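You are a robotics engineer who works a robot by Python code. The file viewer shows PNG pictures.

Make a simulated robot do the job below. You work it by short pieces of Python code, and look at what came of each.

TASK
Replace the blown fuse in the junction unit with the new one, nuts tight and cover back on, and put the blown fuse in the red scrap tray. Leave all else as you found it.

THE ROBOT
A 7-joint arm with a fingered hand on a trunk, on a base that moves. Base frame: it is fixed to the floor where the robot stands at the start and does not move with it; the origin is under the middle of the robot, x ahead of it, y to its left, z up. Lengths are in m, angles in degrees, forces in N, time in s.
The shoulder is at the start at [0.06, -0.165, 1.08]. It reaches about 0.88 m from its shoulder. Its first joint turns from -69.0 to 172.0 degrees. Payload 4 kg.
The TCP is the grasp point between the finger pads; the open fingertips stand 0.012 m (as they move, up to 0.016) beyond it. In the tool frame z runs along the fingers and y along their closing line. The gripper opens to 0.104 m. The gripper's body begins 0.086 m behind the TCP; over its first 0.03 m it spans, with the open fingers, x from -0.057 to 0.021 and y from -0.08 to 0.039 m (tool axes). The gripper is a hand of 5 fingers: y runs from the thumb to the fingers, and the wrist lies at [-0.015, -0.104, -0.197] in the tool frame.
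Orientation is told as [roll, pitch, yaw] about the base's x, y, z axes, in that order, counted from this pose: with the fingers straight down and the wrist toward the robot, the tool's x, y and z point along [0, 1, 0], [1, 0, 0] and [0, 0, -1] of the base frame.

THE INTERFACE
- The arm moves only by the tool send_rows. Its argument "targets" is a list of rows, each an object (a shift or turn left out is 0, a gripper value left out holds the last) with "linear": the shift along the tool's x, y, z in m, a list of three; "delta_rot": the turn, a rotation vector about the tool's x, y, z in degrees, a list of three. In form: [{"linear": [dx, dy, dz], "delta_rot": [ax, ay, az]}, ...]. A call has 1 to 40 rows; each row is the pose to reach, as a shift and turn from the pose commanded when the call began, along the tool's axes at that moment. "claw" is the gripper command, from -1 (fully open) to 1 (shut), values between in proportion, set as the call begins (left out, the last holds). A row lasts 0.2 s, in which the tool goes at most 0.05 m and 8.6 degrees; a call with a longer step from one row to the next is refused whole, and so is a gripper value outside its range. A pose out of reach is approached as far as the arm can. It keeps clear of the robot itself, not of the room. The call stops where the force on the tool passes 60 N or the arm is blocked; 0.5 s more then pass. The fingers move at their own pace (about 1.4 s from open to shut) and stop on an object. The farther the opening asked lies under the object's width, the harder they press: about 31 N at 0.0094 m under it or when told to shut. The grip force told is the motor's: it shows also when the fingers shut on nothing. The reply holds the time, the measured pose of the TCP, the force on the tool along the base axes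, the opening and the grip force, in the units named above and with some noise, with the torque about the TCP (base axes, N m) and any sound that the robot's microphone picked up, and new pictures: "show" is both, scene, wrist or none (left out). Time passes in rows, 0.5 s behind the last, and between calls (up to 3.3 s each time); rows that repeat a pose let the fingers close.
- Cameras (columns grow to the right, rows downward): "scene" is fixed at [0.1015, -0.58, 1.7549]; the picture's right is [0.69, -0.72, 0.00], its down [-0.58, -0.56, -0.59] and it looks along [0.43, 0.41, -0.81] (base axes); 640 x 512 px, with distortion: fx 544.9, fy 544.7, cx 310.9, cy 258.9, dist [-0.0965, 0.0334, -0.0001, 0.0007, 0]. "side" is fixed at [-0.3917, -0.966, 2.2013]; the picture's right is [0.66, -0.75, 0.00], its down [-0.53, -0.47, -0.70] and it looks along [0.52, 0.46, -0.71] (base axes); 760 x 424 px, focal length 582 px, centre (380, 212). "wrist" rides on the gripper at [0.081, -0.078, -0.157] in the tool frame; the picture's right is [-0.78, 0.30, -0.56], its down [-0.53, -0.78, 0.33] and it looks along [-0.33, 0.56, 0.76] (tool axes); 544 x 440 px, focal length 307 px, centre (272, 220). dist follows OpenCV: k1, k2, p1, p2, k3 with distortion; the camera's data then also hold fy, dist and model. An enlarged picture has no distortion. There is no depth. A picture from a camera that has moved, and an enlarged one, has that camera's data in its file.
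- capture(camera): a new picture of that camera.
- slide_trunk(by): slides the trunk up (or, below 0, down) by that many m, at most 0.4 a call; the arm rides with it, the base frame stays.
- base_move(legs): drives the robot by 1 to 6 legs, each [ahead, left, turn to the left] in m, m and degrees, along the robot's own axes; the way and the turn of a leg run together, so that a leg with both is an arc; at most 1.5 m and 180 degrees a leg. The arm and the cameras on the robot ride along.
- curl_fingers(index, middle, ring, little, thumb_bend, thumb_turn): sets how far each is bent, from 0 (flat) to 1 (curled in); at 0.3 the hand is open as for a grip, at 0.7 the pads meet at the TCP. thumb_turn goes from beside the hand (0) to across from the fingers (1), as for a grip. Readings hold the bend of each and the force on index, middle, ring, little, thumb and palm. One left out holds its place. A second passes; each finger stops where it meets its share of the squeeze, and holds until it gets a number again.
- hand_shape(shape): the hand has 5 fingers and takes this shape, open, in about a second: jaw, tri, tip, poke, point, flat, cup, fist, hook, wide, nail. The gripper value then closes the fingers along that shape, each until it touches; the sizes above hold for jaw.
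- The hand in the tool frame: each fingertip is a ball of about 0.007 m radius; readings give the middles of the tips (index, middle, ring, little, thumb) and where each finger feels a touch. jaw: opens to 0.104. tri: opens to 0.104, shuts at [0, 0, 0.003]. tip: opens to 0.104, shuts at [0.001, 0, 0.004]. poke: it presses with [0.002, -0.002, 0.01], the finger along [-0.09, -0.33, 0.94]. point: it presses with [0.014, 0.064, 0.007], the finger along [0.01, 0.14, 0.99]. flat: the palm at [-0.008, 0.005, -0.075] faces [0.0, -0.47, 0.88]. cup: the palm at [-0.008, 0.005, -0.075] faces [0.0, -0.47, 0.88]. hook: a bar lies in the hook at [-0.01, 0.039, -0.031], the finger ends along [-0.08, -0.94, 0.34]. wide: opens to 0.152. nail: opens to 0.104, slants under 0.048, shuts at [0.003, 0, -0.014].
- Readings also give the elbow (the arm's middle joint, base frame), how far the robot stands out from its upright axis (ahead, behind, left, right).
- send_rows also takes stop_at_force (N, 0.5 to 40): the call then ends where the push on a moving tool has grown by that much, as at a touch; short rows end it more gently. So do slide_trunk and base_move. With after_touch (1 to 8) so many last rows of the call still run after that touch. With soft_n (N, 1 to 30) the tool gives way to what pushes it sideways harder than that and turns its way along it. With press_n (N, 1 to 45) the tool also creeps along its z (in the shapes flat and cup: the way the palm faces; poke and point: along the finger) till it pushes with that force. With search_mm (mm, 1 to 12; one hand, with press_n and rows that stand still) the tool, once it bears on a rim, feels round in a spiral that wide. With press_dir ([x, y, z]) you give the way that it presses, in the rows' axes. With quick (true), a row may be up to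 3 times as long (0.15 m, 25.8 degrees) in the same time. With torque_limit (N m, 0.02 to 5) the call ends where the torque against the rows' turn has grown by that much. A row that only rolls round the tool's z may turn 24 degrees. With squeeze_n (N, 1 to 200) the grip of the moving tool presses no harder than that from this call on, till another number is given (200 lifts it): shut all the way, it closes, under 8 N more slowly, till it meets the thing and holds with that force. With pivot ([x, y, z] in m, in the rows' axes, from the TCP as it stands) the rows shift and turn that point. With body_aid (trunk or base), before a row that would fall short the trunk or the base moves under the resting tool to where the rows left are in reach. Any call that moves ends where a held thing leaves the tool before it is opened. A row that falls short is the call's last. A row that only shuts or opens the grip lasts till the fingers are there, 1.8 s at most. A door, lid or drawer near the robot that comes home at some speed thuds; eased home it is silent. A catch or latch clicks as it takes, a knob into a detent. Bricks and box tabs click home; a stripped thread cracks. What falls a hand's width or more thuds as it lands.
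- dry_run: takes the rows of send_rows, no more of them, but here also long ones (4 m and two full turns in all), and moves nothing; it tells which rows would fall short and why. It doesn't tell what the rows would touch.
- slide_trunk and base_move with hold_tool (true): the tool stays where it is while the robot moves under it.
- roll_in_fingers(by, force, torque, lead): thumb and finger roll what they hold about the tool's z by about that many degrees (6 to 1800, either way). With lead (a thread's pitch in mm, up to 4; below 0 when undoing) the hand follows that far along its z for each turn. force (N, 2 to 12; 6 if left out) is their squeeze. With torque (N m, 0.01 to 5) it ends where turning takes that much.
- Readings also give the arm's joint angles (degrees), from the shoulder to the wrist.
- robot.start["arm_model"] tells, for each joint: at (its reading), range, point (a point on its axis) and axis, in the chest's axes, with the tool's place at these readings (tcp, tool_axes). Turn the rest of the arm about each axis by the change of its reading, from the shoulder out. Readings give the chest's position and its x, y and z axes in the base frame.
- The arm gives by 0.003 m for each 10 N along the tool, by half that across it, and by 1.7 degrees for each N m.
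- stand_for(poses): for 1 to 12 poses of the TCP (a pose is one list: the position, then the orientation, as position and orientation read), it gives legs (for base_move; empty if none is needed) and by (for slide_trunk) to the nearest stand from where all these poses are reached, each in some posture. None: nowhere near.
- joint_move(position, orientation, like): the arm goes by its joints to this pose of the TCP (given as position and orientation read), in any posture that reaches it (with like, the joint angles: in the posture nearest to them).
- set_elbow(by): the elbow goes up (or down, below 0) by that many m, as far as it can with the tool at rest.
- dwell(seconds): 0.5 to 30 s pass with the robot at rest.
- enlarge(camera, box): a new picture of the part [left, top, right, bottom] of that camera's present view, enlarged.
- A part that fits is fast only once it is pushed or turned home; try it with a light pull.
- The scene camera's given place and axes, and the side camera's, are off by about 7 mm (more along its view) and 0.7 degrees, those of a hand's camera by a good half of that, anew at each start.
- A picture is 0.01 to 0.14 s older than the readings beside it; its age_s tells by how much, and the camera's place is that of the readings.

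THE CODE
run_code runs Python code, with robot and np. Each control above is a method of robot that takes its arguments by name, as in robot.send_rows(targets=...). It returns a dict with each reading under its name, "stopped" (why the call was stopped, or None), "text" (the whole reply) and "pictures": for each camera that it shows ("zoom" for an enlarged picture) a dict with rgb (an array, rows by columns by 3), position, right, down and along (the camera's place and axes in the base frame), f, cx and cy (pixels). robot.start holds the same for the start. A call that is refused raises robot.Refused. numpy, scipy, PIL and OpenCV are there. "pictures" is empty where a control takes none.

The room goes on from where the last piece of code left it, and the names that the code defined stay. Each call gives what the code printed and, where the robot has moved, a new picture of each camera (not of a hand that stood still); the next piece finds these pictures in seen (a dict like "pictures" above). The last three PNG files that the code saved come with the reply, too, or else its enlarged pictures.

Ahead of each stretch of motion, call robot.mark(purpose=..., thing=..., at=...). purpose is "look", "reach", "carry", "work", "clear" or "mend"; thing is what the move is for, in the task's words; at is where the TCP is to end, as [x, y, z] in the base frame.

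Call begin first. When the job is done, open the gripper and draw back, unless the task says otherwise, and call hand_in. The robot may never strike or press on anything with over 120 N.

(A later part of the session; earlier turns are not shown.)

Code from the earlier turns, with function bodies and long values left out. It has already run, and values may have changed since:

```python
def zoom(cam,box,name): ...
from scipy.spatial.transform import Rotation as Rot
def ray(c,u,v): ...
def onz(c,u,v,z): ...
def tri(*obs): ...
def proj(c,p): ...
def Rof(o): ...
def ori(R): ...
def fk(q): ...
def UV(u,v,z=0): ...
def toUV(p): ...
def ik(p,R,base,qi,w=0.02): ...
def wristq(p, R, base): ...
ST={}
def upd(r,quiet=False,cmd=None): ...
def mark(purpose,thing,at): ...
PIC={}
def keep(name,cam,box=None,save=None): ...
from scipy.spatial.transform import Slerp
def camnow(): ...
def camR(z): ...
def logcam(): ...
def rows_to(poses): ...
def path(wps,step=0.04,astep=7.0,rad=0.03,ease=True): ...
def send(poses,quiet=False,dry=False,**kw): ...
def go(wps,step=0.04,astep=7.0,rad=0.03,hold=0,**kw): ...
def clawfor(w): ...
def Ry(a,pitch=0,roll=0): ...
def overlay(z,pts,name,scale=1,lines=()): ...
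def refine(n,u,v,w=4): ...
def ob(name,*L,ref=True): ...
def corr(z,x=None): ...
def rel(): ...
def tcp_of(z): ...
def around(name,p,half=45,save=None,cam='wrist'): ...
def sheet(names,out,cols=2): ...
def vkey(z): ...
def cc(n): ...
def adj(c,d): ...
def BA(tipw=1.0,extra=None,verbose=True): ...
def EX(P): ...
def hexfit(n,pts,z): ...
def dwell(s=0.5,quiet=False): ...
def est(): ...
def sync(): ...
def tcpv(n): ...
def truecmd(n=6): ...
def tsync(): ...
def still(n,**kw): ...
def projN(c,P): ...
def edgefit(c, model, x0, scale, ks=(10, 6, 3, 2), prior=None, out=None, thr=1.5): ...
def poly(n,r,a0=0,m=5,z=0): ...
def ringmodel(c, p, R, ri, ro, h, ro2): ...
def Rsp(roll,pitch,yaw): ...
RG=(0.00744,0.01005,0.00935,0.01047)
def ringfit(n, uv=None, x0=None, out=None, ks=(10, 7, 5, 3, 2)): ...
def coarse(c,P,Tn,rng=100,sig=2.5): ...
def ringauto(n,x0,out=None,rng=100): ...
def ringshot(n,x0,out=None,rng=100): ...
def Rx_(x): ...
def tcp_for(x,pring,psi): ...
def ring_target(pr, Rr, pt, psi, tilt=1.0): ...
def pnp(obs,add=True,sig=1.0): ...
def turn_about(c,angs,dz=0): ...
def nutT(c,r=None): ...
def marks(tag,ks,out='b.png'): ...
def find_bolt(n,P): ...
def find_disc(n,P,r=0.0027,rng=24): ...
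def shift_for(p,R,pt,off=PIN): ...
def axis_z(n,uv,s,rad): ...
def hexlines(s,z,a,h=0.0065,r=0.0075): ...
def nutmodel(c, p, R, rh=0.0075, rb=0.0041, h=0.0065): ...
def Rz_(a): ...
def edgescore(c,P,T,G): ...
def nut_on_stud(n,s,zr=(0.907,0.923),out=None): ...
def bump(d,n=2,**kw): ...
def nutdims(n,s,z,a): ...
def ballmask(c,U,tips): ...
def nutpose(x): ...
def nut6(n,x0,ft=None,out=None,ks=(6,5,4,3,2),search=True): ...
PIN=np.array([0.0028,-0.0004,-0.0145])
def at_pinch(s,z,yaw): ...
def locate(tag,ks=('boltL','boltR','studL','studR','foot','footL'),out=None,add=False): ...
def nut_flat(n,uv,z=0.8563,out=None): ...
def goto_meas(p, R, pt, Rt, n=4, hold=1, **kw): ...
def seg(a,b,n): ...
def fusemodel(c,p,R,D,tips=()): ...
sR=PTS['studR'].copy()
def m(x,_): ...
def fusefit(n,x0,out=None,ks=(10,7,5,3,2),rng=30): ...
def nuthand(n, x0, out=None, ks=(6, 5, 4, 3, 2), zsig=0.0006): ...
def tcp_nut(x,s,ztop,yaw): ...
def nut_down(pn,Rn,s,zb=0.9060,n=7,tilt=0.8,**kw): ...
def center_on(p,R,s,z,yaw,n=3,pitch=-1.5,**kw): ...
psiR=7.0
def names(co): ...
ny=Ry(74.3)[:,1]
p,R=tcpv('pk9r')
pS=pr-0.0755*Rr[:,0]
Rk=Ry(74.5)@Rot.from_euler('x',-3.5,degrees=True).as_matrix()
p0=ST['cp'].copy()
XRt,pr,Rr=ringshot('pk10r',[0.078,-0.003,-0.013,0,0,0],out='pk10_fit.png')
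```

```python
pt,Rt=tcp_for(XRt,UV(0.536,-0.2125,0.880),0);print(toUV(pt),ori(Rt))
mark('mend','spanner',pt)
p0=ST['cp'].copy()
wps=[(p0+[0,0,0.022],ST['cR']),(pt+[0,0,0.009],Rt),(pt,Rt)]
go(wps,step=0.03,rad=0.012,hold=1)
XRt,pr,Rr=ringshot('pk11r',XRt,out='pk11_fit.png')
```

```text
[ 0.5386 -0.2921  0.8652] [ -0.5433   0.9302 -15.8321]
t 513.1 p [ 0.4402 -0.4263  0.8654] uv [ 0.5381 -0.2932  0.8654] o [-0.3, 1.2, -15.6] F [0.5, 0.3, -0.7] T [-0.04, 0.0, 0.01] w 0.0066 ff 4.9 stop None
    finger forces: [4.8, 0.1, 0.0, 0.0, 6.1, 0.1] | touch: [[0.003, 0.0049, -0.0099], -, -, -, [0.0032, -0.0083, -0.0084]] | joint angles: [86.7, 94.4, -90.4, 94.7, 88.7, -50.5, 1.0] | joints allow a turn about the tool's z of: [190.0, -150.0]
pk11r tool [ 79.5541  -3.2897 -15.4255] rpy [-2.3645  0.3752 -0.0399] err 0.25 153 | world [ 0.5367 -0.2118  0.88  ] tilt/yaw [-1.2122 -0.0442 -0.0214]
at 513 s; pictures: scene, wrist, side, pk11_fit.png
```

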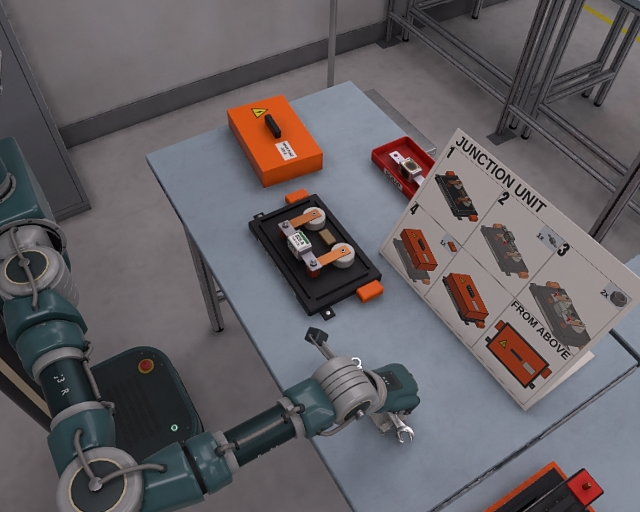

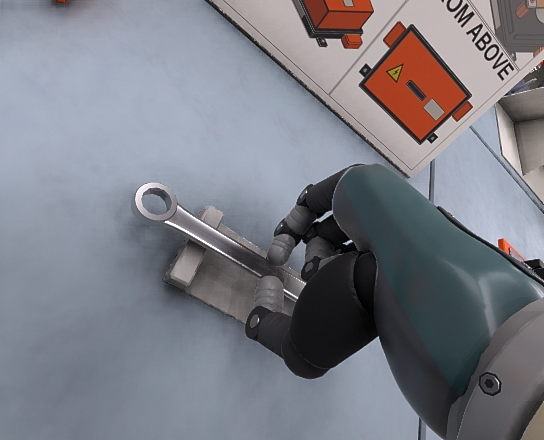

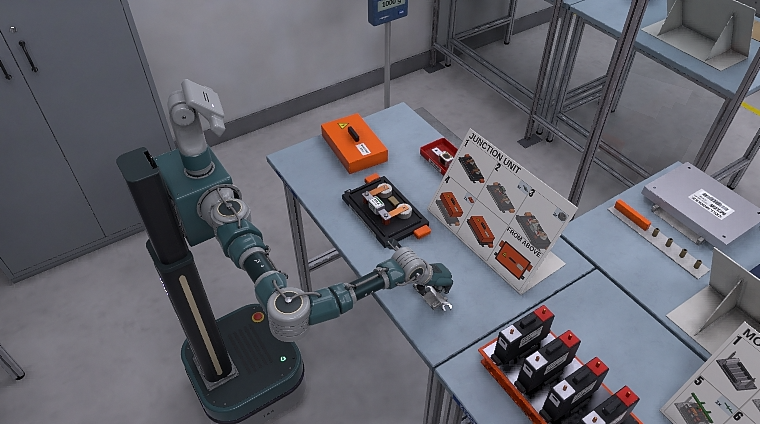

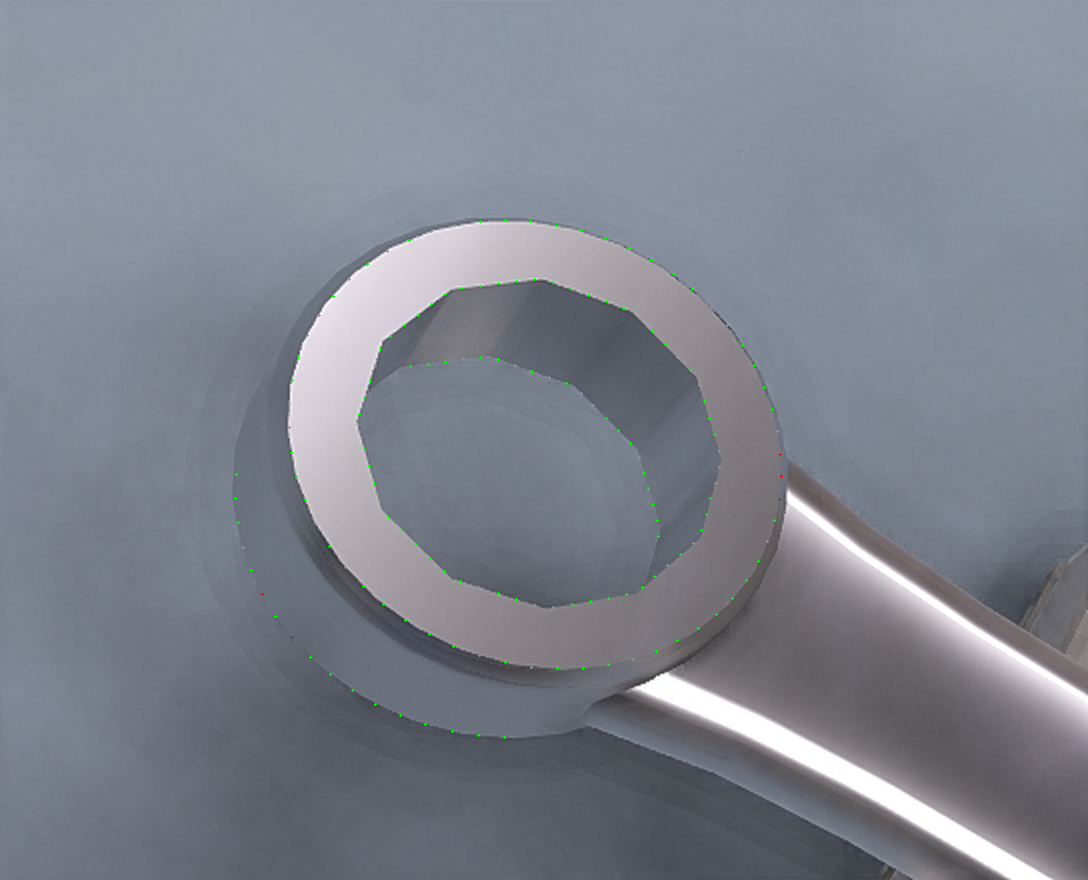

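```python
p0=ST['cp'].copy()
send([(p0-[0,0,z],ST['cR']) for z in (0.004,0.0068)])
still(1,claw=clawfor(0.03))
p0=ST['cp'].copy()
go([(np.r_[p0[:2]+(UV(0,0.004,0)-UV(0,0,0))[:2],0.894],Ry(5))],step=0.02)
cmd=(ST['cp'],ST['cR']);upd(robot.hand_shape(shape='jaw'),cmd=cmd)
p,R=tcp_of(camnow())
XRs,pr,Rr=ringshot('pk12r',np.r_[R.T@(UV(0.5367,-0.2118,0.8733)-p),0,0,5])
p,R=tcpv('pk12r');print(toUV(p),ori(R))
pg=pr-0.0755*Rr[:,0];pg[2]=0.8715
goto_meas(p,R,pg,Ry(5),n=5,hold=2,claw=clawfor(0.03))
XRs,pr,Rr=ringshot('pk13r',[0.075,0.0066,-0.002,0,0,5],out='pk13_fit.png')
p,R=tcpv('pk13r');print(toUV(p),ori(R),toUV(pg))
```

```text
t 513.8 p [ 0.4394 -0.4254  0.859 ] uv [ 0.5371 -0.2925  0.859 ] o [-0.4, 1.1, -15.5] F [-0.4, -1.1, 1.0] T [-0.01, -0.02, -0.02] w 0.0069 ff 5.3 stop None
    finger forces: [5.3, 0.0, 0.0, 0.0, 5.1, 0.0] | touch: [[0.0029, 0.005, -0.0088], -, -, -, [0.0017, -0.0095, -0.0087]] | joint angles: [86.2, 94.3, -90.8, 94.6, 88.7, -49.4, 0.9] | joints allow a turn about the tool's z of: [180.0, -150.0]
t 515.3 p [ 0.44   -0.4248  0.8578] uv [ 0.5375 -0.2918  0.8578] o [-0.3, 1.2, -15.5] F [-0.3, -0.5, -0.7] T [-0.01, 0.0, 0.0] w 0.0297 ff 0.0 stop None
    mean force: [-0.27, 0.06, 0.68] | finger forces: [0.0, 0.0, 0.1, 0.1, 0.0, 0.0] | joint angles: [86.0, 94.4, -90.9, 94.7, 88.7, -49.2, 0.9] | joints allow a turn about the tool's z of: [180.0, -150.0]
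t 516.4 p [ 0.4422 -0.4209  0.8941] uv [ 0.5386 -0.2874  0.8941] o [0.2, 0.3, -10.4] F [0.0, 0.1, -0.2] T [-0.03, -0.03, 0.03] w 0.0297 ff 0.0 stop None
    finger forces: [0.1, 0.0, 0.0, 0.1, 0.0, 0.0] | joint angles: [88.2, 94.6, -87.1, 93.7, 94.4, -54.6, -7.1] | joints allow a turn about the tool's z of: [190.0, -140.0]
t 517.3 p [ 0.4412 -0.4194  0.8935] uv [ 0.5372 -0.2862  0.8935] o [0.2, 0.4, -10.4] F [-0.2, -0.3, 0.6] T [0.01, 0.02, 0.03] w 0.0965 ff 0.1 stop None
    finger forces: [0.0, 0.0, 0.0, 0.0, 0.0, 0.0] | joint angles: [88.2, 94.7, -87.0, 93.8, 94.4, -54.7, -7.0]
pk12r tool [74.6775  4.6191 20.0672] rpy [ 0.1451 -0.1084  4.9075] err 0.24 156 | world [ 0.5349 -0.2122  0.8736] tilt/yaw [ 0.4947 -0.0999  0.2108]
[ 0.5371 -0.2871  0.8933] [  0.2375   0.3306 -10.381 ]
t 519.5 p [ 0.4389 -0.4222  0.8715] uv [ 0.5358 -0.2896  0.8715] o [0.0, 0.0, -10.4] F [0.3, -0.5, 0.4] T [0.0, -0.01, -0.01] w 0.0296 ff 0.1 stop None
    mean force: [-0.28, 0.13, 0.22] | finger forces: [0.1, 0.0, 0.1, 0.1, 0.0, 0.0] | joint angles: [86.0, 95.0, -88.9, 94.0, 94.5, -50.2, -7.7] | joints allow a turn about the tool's z of: [190.0, -150.0]
pk13r tool [76.3221  5.8929 -2.518 ] rpy [0.4789 0.0278 4.9417] err 0.25 154 | world [ 0.535  -0.2126  0.8738] tilt/yaw [ 0.5137 -0.013   0.1319]
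[ 0.5359 -0.2891  0.8713] [ -0.0117   0.0359 -10.4264] [ 0.5352 -0.2877  0.8715]
at 519 s; pictures: scene, wrist, side, pk13_fit.png
```

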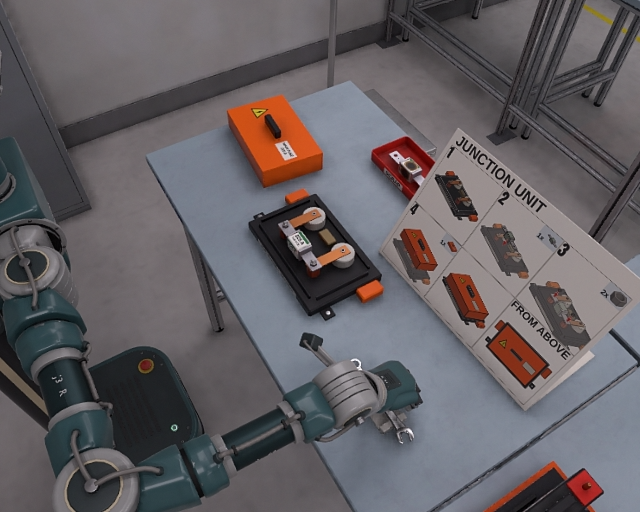

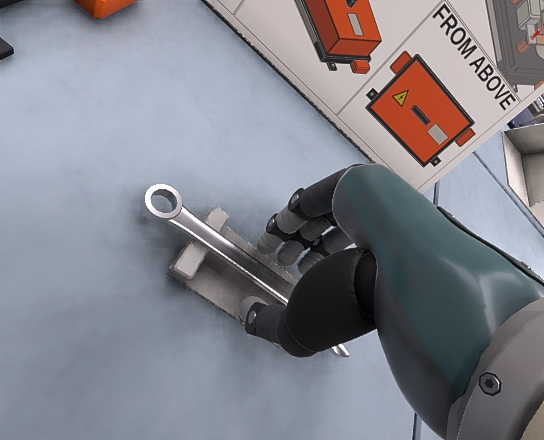

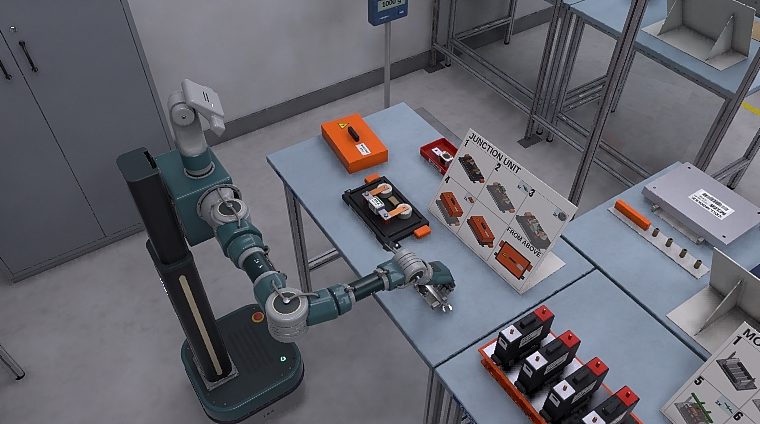

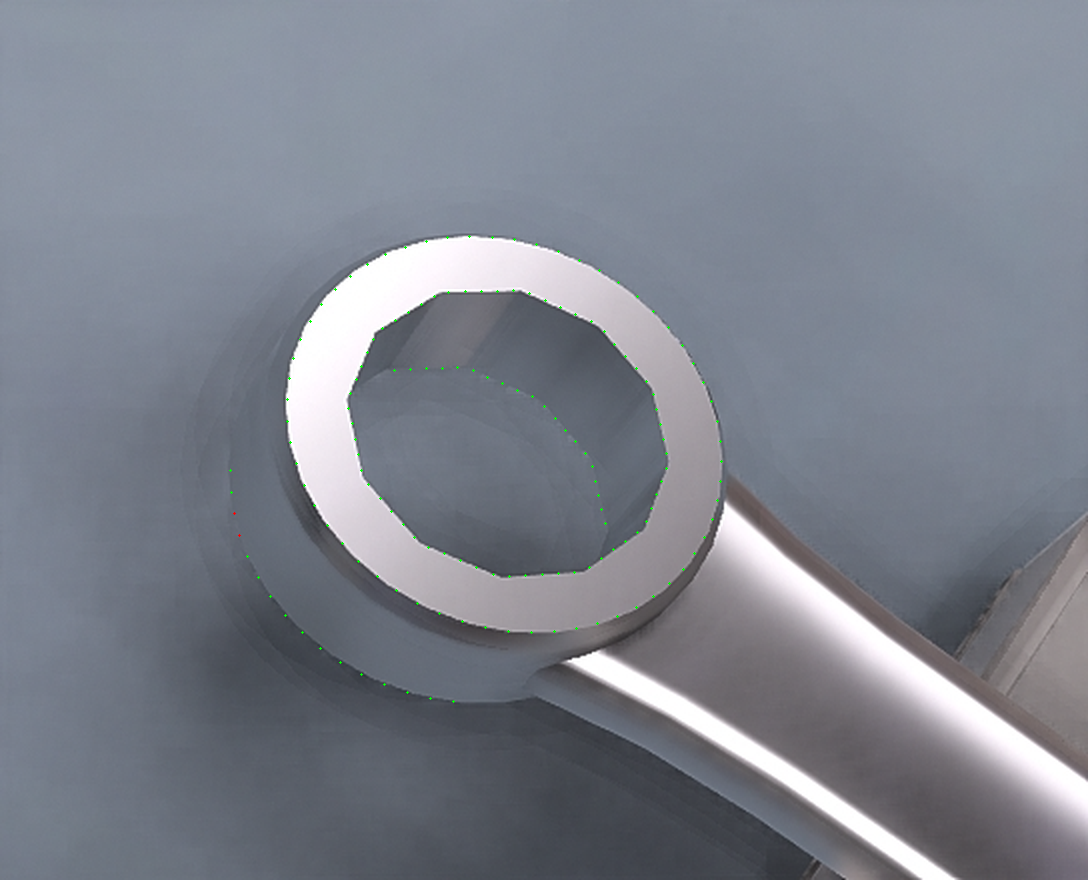

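```python
mark('reach','spanner',pg)
r=still(1,claw=1,squeeze_n=14)
XR,pr,Rr=ringshot('pk14r',[0.076,0.008,-0.003,2,0,6])
mark('carry','spanner',tcp_for(XR,np.r_[sR[:2],0.93],7)[0])
p0=ST['cp'].copy()
r=send([(p0+[0,0,z],ST['cR']) for z in (0.005,0.012)])
XR,pr,Rr=ringshot('pk15r',XR,out='pk15_fit.png')
print(r['fingertips'])
```

```text
t 520.8 p [ 0.4391 -0.4222  0.8719] uv [ 0.536  -0.2895  0.8719] o [0.0, 0.0, -10.4] F [0.5, 0.5, 0.7] T [-0.04, 0.01, 0.06] w 0.0069 ff 14.1 stop None
    mean force: [0.1, -0.09, 0.13] | finger forces: [5.6, 1.1, 2.5, 0.0, 8.6, 0.0] | touch: [[0.0058, 0.0049, 0.0042], [-0.0104, 0.0038, 0.0022], [-0.0265, 0.0018, 0.0025], -, [-0.0001, -0.0088, 0.0036]] | joint angles: [86.0, 95.0, -88.9, 93.9, 94.5, -50.3, -7.7] | joints allow a turn about the tool's z of: [190.0, -150.0]
pk14r tool [75.9838  5.2718 -2.0312] rpy [0.6671 0.1691 6.3404] err 0.26 156 | world [ 0.5346 -0.213   0.8737] tilt/yaw [ 0.6746 -0.1349 -1.238 ]
t 521.7 p [ 0.4401 -0.4229  0.8836] uv [ 0.5371 -0.2899  0.8836] o [0.0, 0.0, -10.4] F [-0.2, -0.3, -1.4] T [-0.02, 0.01, -0.04] w 0.0056 ff 14.3 stop None
    finger forces: [9.3, 3.0, 1.7, 0.0, 14.2, 0.0] | touch: [[0.0076, 0.0049, 0.0055], [-0.0095, 0.0043, 0.0028], [-0.0276, 0.0021, 0.0025], -, [0.0002, -0.0079, 0.003]] | joint angles: [86.7, 95.0, -87.4, 93.8, 94.5, -52.5, -7.6] | joints allow a turn about the tool's z of: [190.0, -140.0]
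pk15r tool [75.89    9.9543 -2.7583] rpy [2.7725 0.7473 8.7147] err 0.27 154 | world [ 0.5397 -0.2145  0.8866] tilt/yaw [ 2.9574 -0.682  -3.6342]
[[0.0058, 0.011, 0.0047], [-0.011, 0.0098, 0.0038], [-0.0276, 0.0064, 0.0004], [-0.0437, 0.0062, -0.011], [0.0018, -0.013, 0.0024]]
at 522 s; pictures: scene, wrist, side, pk15_fit.png
```

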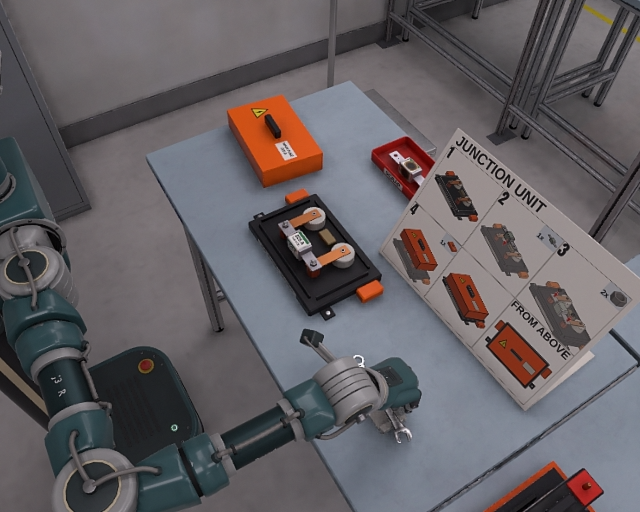

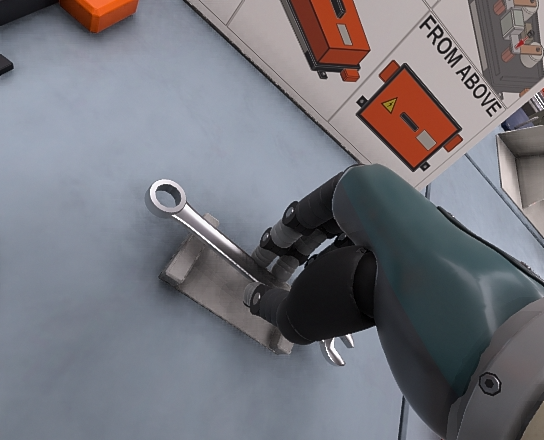

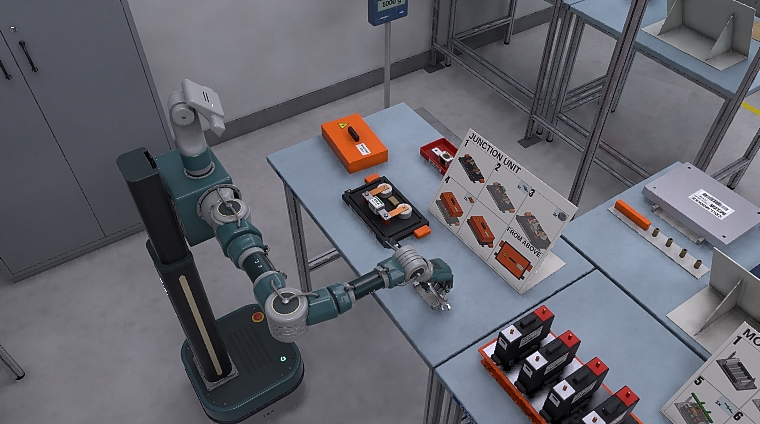

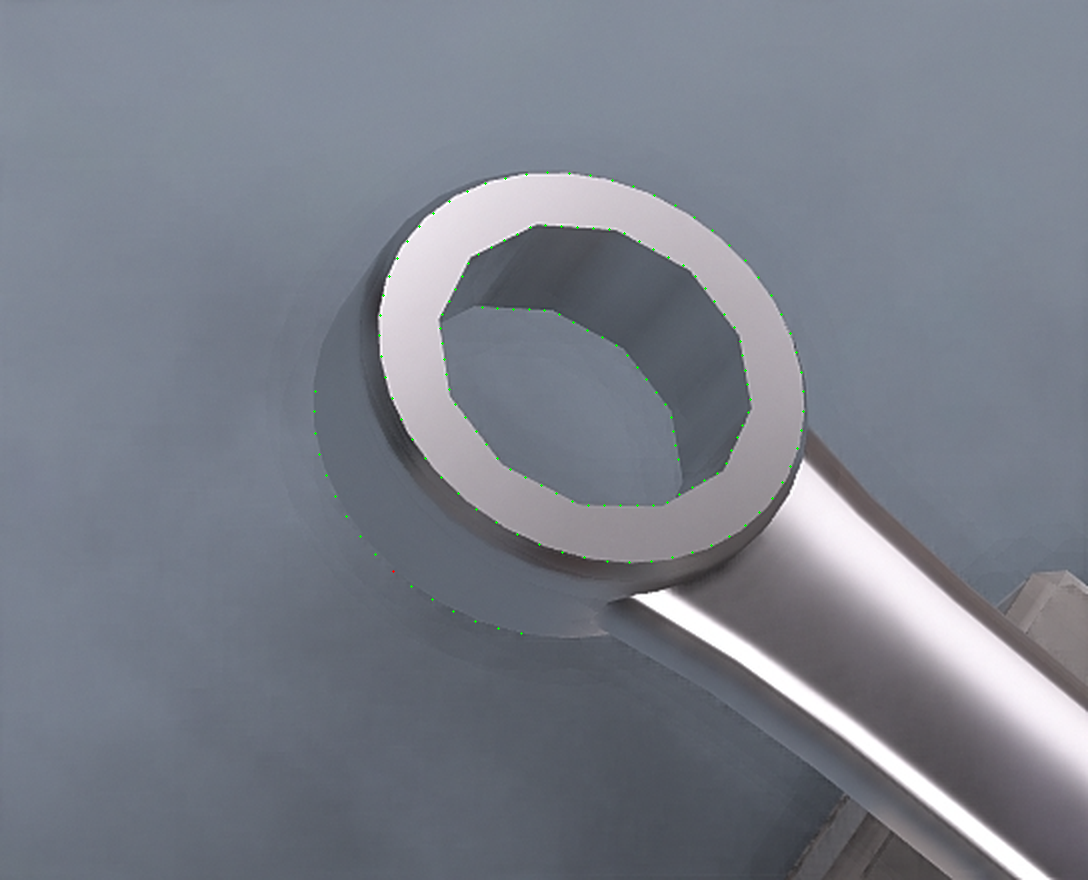

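```python
pt,Rt=tcp_for(XR,np.r_[sR[:2],0.931],7.0);print(toUV(pt),ori(Rt))
p0=ST['cp'].copy()
wps=[(p0+[0,0,0.05]+(pt-p0)*[0.1,0.1,0],ST['cR']),(np.r_[(p0+(pt-p0)*0.75)[:2],0.938],Rt),(pt,Rt)]
go(wps,hold=2,rad=0.03)
pl,Rl=locate('t1')
XR,pr,Rr=ringshot('t1r',XR,out='t1_fit.png')
print(ST['r']['fingertips'])
```

```text
[ 0.5828 -0.0799  0.9293] [-1.159  -2.6273  0.2232]
t 523.9 p [ 0.54   -0.2313  0.9307] uv [ 0.5822 -0.0786  0.9307] o [-0.6, -2.6, 0.1] F [-0.6, 0.6, -1.1] T [0.01, 0.0, 0.03] w 0.0053 ff 13.7 stop None
    mean force: [0.56, -0.22, -1.11] | finger forces: [8.7, 3.2, 1.3, 0.1, 12.9, 0.0] | touch: [[0.0059, 0.0054, 0.0042], [-0.0118, 0.0046, 0.0044], [-0.0289, 0.0038, 0.0061], -, [0.0003, -0.0083, 0.0036]] | joint angles: [85.5, 80.7, -80.0, 113.6, 77.6, -58.0, 20.7] | joints allow a turn about the tool's z of: [150.0, -180.0]
found ['boltL', 'boltR', 'studL', 'studR', 'foot']
pnp [-0.2983 -0.047   0.8573] [-0.0347 -0.1648  0.0581] res [-0.5 -0.5  0.6 -1.1  0.6  0.  -4.3  2.9  0.8 -0.1]
tcp [ 0.582  -0.0788  0.9311] [-0.6127 -2.7591  0.1395] pinch [ 0.5802 -0.0763  0.9456]
t1r tool [75.2623  5.1648 -8.816 ] rpy [3.8266 5.4689 5.1259] err 0.31 157 | world [ 0.5663 -0.005   0.9394] tilt/yaw [ 1.0126 -5.0992 10.758 ]
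[[0.0049, 0.0106, 0.0049], [-0.011, 0.0098, 0.0038], [-0.0271, 0.0059, -0.0008], [-0.0437, 0.0062, -0.011], [0.0002, -0.0128, 0.0036]]
at 524 s; pictures: scene, wrist, side, t1_fit.png
```

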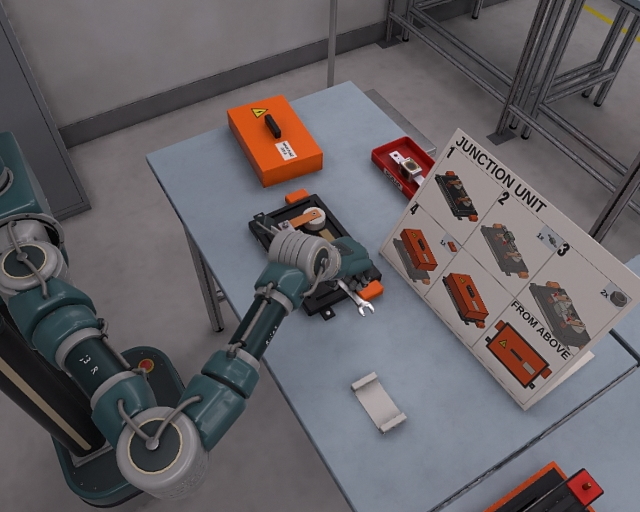

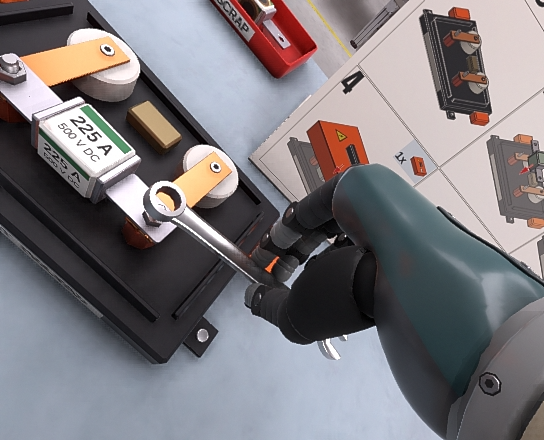

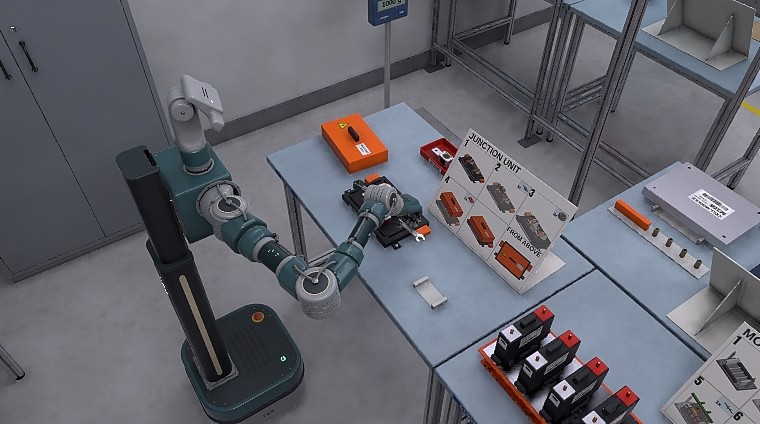

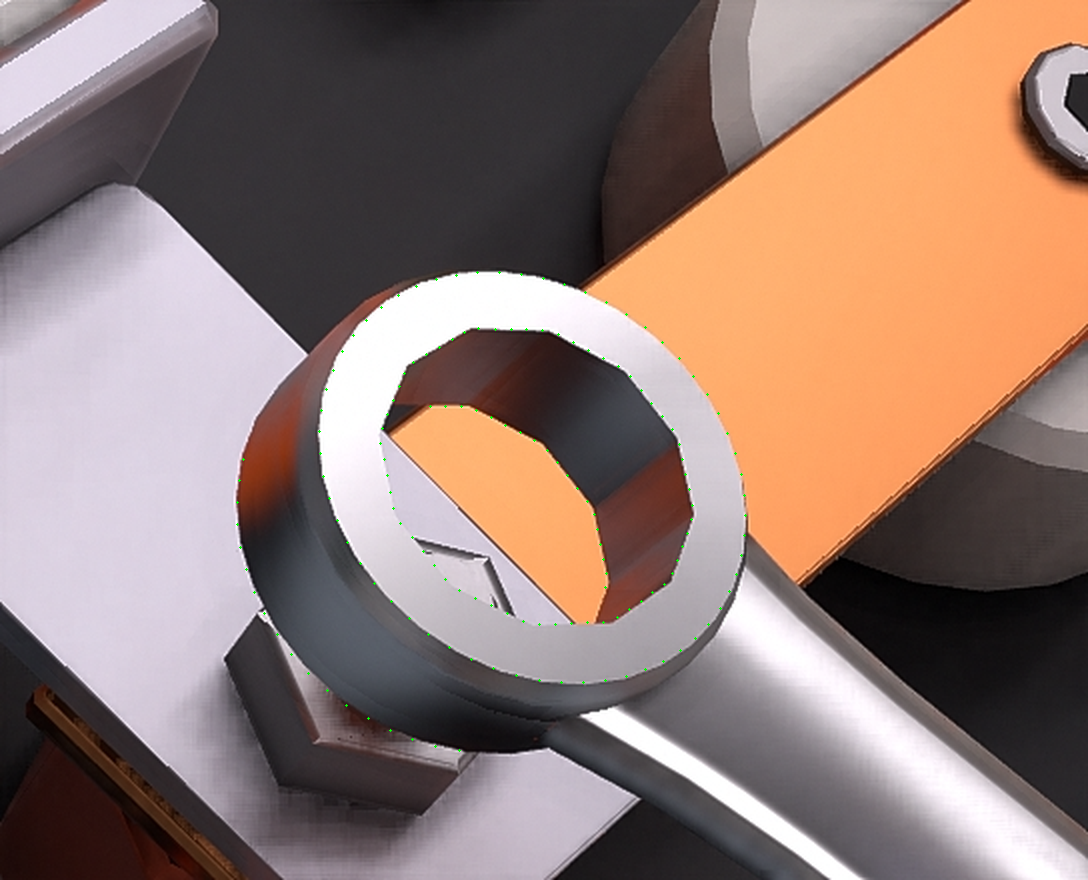

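```python
pl,Rl=locate('t1b',ks=('boltL','boltR','studL','foot'))
XR,pr,Rr=ringshot('t1r',XR)
def ring_to(pr,Rr,pt,psi,ts=(0.3,0.6,0.85,1,1,1),lead=1.8,tilt=1.0,**kw):
    tp,tR=ring_target(pr,Rr,pt,psi,tilt);pa,Ra=ST['cp'].copy(),ST['cR'].copy()
    s_=Slerp([0,1],Rot.from_matrix([Ra,tR]));off=Ra.T@(pr-pa);ps=[]
    for t in ts:
        a=min(1,t*lead);Ri=s_(a).as_matrix();ri=pr+(np.array(pt)-pr)*[a,a,t];ps.append((ri-Ri@off,Ri))
    return send(ps,**kw)
mark('work','right nut',tcp_for(XR,np.r_[sR[:2],0.912],psiR)[0])
ring_to(pr,Rr,np.r_[sR[:2],0.9245],psiR)
pl,Rl=locate('t2',ks=('boltL','boltR','studL','foot'))
XR,pr,Rr=ringshot('t2r',XR,out='t2_fit.png')
print(ST['r']['fingertips'])
```

```text
found ['boltL', 'boltR', 'studL', 'foot']
pnp [ 0.0763 -0.0867  1.0929] [-0.037  -0.0756  0.0794] res [-0.4 -0.6  0.5 -0.7  0.1  0.6 -0.1  0.3]
tcp [ 0.5822 -0.0788  0.9313] [-0.6149 -2.6699  0.1608] pinch [ 0.5804 -0.0762  0.9457]
t1r tool [75.2626  5.174  -8.7845] rpy [3.8227 5.4827 5.1461] err 0.27 157 | world [ 0.5665 -0.0049  0.9395] tilt/yaw [ 1.0976 -5.1042 10.7518]
t 525.2 p [ 0.5407 -0.2325  0.9229] uv [ 0.5832 -0.0795  0.9229] o [-5.9, -3.0, -3.2] F [0.1, 1.1, -0.2] T [0.05, 0.01, 0.01] w 0.0053 ff 14.1 stop None
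    mean force: [-0.12, 0.15, -0.64] | finger forces: [8.7, 3.1, 1.2, 0.0, 12.9, 0.0] | touch: [[0.0066, 0.0059, 0.0045], [-0.0112, 0.0051, 0.004], [-0.0279, 0.0029, 0.0064], -, [-0.0001, -0.008, 0.0039]] | joint angles: [84.8, 79.7, -80.7, 117.2, 67.3, -60.8, 28.9] | joints allow a turn about the tool's z of: [140.0, -190.0]
found ['boltL', 'boltR', 'foot']
pnp [-0.4008  0.3987 -0.8437] [ 0.0689  0.0196 -0.0421] res [-0.1  0.1  0.5  0.1 -0.6 -0.1]
tcp [ 0.5823 -0.0795  0.9227] [-5.8019 -2.8544 -3.1914] pinch [ 0.5804 -0.0756  0.9368]
t2r tool [75.2797  4.9931 -9.0578] rpy [3.9982 5.5057 5.0238] err 0.31 147 | world [ 0.571  -0.0044  0.9244] tilt/yaw [0.6475 0.025  7.3006]
[[0.0049, 0.0106, 0.0049], [-0.011, 0.0098, 0.0038], [-0.0271, 0.0059, -0.0008], [-0.0437, 0.0062, -0.011], [0.0002, -0.0128, 0.0036]]
at 525 s; pictures: scene, wrist, side, t2_fit.png
```

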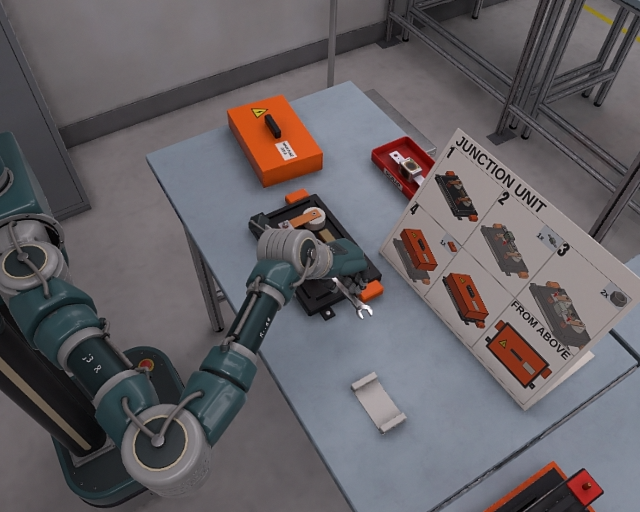

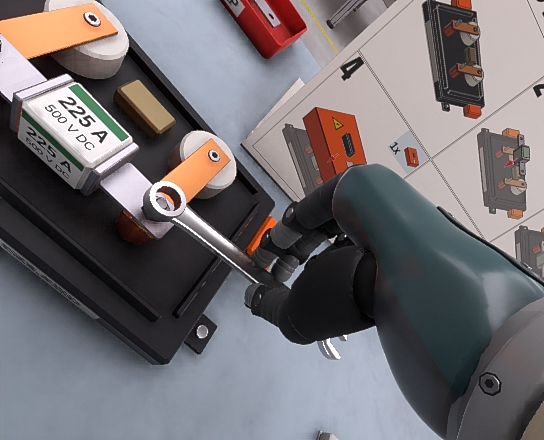

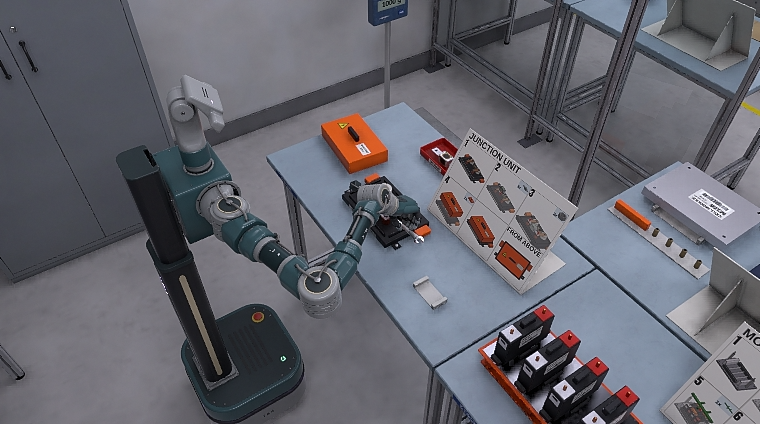

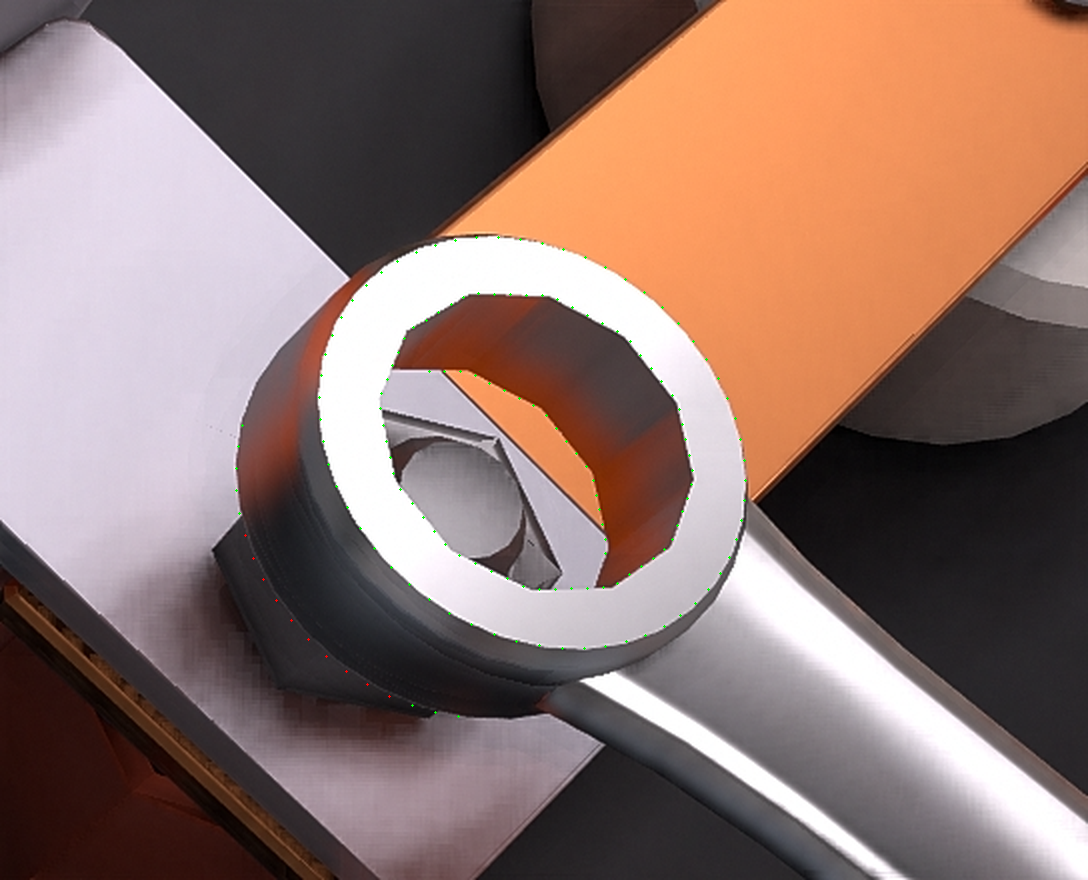

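```python
ring_to(pr,Rr,np.r_[sR[:2],0.9115],psiR,ts=(0.2,0.4,0.55,0.7,0.8,0.9,1,1),lead=3,tilt=0.5,stop_at_force=2.2)
pl,Rl=locate('t3',ks=('boltL','boltR','studL','foot','studR'))
XR,pr,Rr=ringshot('t3r',XR,out='t3_fit.png')
```

```text
t 527.0 p [ 0.5395 -0.2334  0.9091] uv [ 0.5823 -0.0807  0.9091] o [-6.1, -3.2, -3.8] F [0.2, 0.3, -0.8] T [0.0, 0.0, -0.03] w 0.0053 ff 14.3 stop None
    finger forces: [10.6, 2.7, 0.0, 0.0, 12.5, 0.0] | touch: [[0.0073, 0.0055, 0.0039], [-0.0097, 0.0059, 0.0076], -, -, [0.0001, -0.0081, 0.004]] | joint angles: [83.0, 80.1, -81.4, 117.7, 64.6, -59.0, 30.8] | joints allow a turn about the tool's z of: [140.0, -190.0]
found ['boltR', 'foot', 'studR']
pnp [-1.4319 -1.0824 -0.0196] [-0.0424  0.0415  0.0046] res [-0.3 -0.2  0.2  0.1  0.1  0.2]
tcp [ 0.582  -0.0805  0.9088] [-6.0206 -3.3329 -3.7999] pinch [ 0.5799 -0.0765  0.9228]
t3r tool [ 73.2238   3.7072 -18.2825] rpy [ 9.7048 12.754   3.9071] err 0.24 142 | world [ 0.5699 -0.0067  0.9195] tilt/yaw [ 5.9423 -6.9586  8.2628]
at 527 s; pictures: scene, wrist, side, t3_fit.png
```

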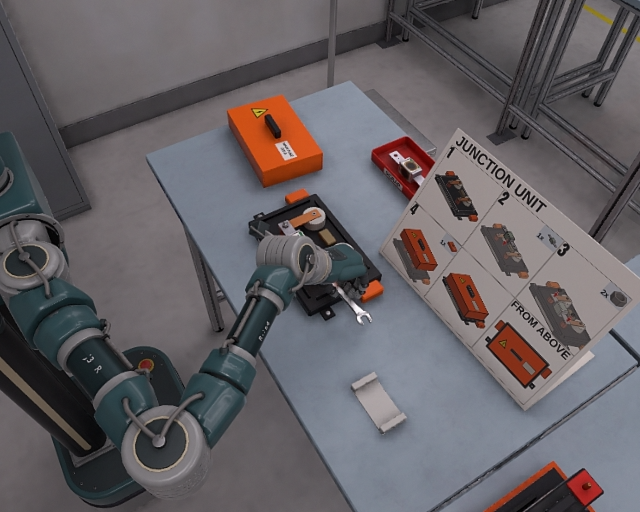

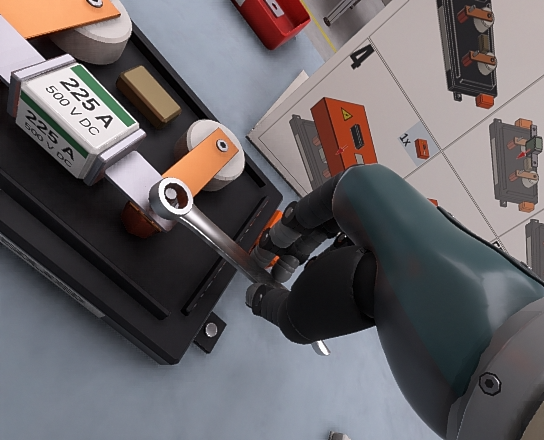

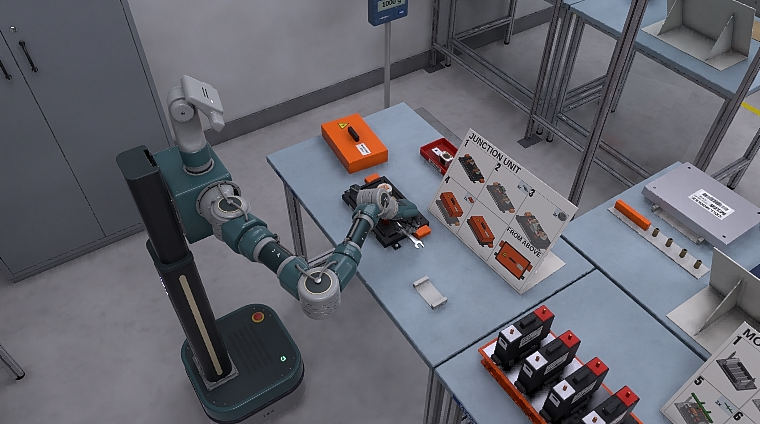

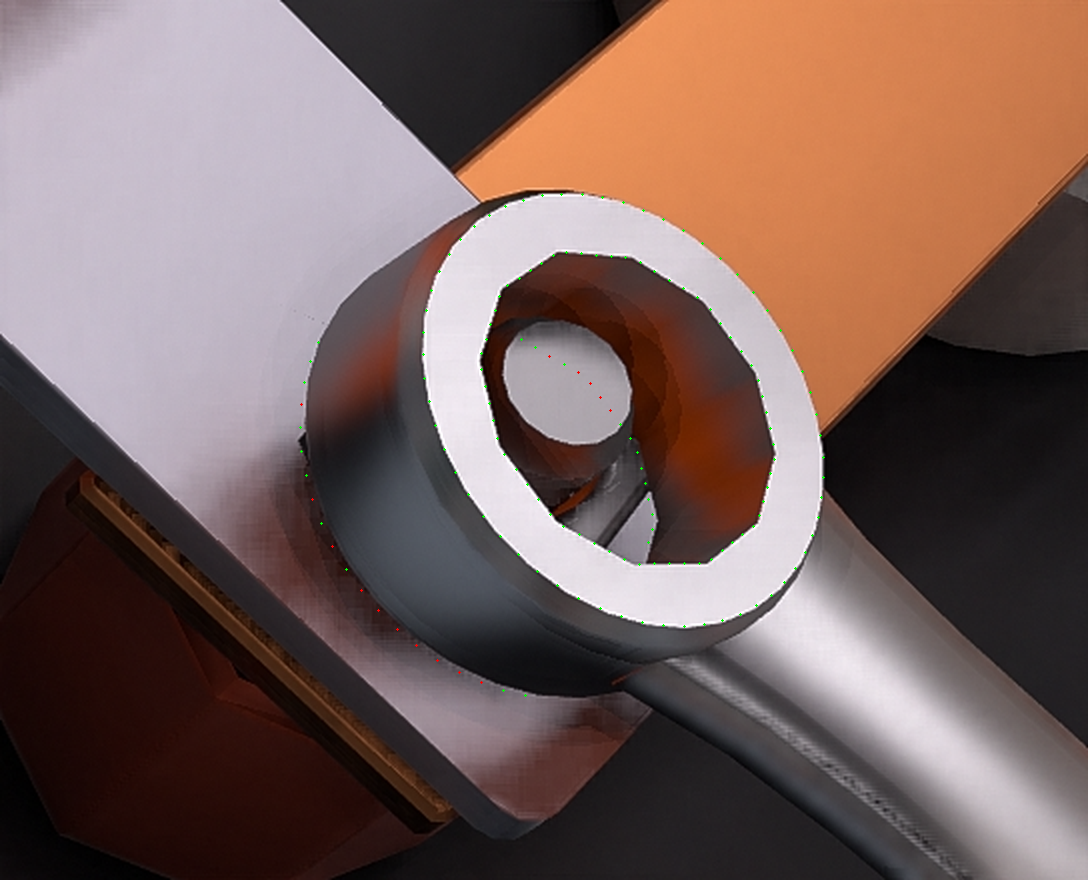

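```python
print(ST['r']['fingertips'])
print('ring bottom',toUV(pr-Rr[:,2]*0.00935),'stud',toUV(sR),'axis',toUV(Rr[:,2]))
keep('t3g','wrist',[215,215,345,320],save='t3g.png')
XRb,prb,Rrb=ringshot('t3r2',XR)
keep('t3s','scene',[300,245,400,335],save='t3s.png')
```

```text
[[0.0073, 0.01, 0.0055], [-0.0101, 0.0103, 0.003], [-0.0268, 0.0045, -0.0011], [-0.0437, 0.0062, -0.011], [0.0002, -0.0128, 0.0036]]
ring bottom [ 0.5688 -0.0057  0.9102] stud [ 0.5717 -0.0042  0.9146] axis [ 0.1198 -0.1044  0.9873]
t3r2 tool [ 73.2325   3.5684 -18.5259] rpy [ 9.8019 12.9383  3.5967] err 0.21 140 | world [ 0.5697 -0.0067  0.9197] tilt/yaw [ 6.0696 -7.1227  8.5791]
at 527 s; pictures: t3g.png, t3s.png
```

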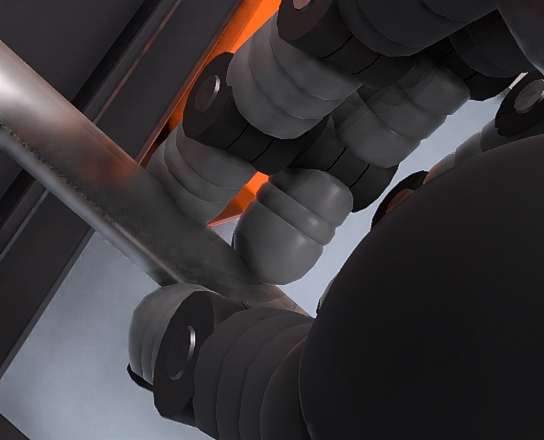

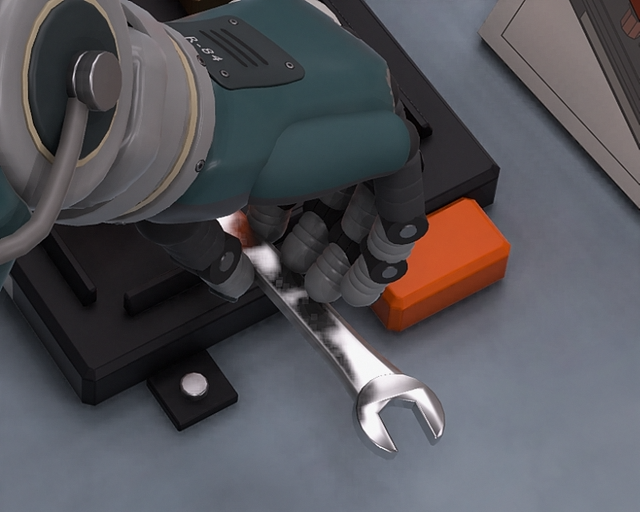

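```python
XRold=np.array([0.0752797,0.0049931,-0.0090578]);print('old ring would be',toUV(pl+Rl@XRold))
pr,Rr=prb,Rrb
ring_to(pr,Rr,np.r_[sR[:2],0.9200],psiR,ts=(0.35,0.7,1,1,1),lead=1.0)
pl,Rl=locate('t4',ks=('boltL','boltR','foot','studR'))
XR,pr,Rr=ringshot('t4r',XRb,out='t4_fit.png')
print('ring bottom',toUV(pr-Rr[:,2]*0.00935),'stud',toUV(sR));print(ST['r']['fingertips'])
```

```text
old ring would be [ 0.5715 -0.0053  0.9102]
t 528.1 p [ 0.5412 -0.2318  0.9182] uv [ 0.5835 -0.0787  0.9182] o [-13.4, -8.9, -4.9] F [-0.5, -0.3, -0.8] T [0.01, 0.02, 0.0] w 0.0046 ff 14.0 stop None
    mean force: [0.11, 0.05, 0.03] | finger forces: [9.9, 2.9, 0.0, 0.1, 12.2, 0.0] | touch: [[0.0059, 0.0067, 0.0025], [-0.0095, 0.007, 0.0115], -, -, [-0.0013, -0.007, 0.0036]] | joint angles: [82.2, 80.5, -81.4, 123.9, 50.8, -61.2, 39.1] | joints allow a turn about the tool's z of: [120.0, -210.0]
found ['boltR', 'foot', 'studR']
pnp [-0.6162 -0.8205 -1.0215] [0.2603 0.0086 0.053 ] res [-1.1 -4.  -1.2 -0.2 27.9  5.2]
tcp [ 0.5827 -0.0798  0.9186] [-13.1891  -9.0275  -4.7901] pinch [ 0.5791 -0.0744  0.9318]
t4r tool [ 73.1779  -1.7305 -15.3763] rpy [ 7.7316 15.1625  1.2189] err 0.32 85 | world [ 0.5674 -0.0066  0.9166] tilt/yaw [-1.5786 -2.1364  9.8575]
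ring bottom [ 0.5676 -0.0063  0.9073] stud [ 0.5717 -0.0042  0.9146]
[[0.0073, 0.01, 0.0055], [-0.011, 0.0088, 0.0041], [-0.0268, 0.0045, -0.0011], [-0.0437, 0.0062, -0.011], [-0.0021, -0.0121, 0.0034]]
at 528 s; pictures: scene, wrist, side, t4_fit.png
```

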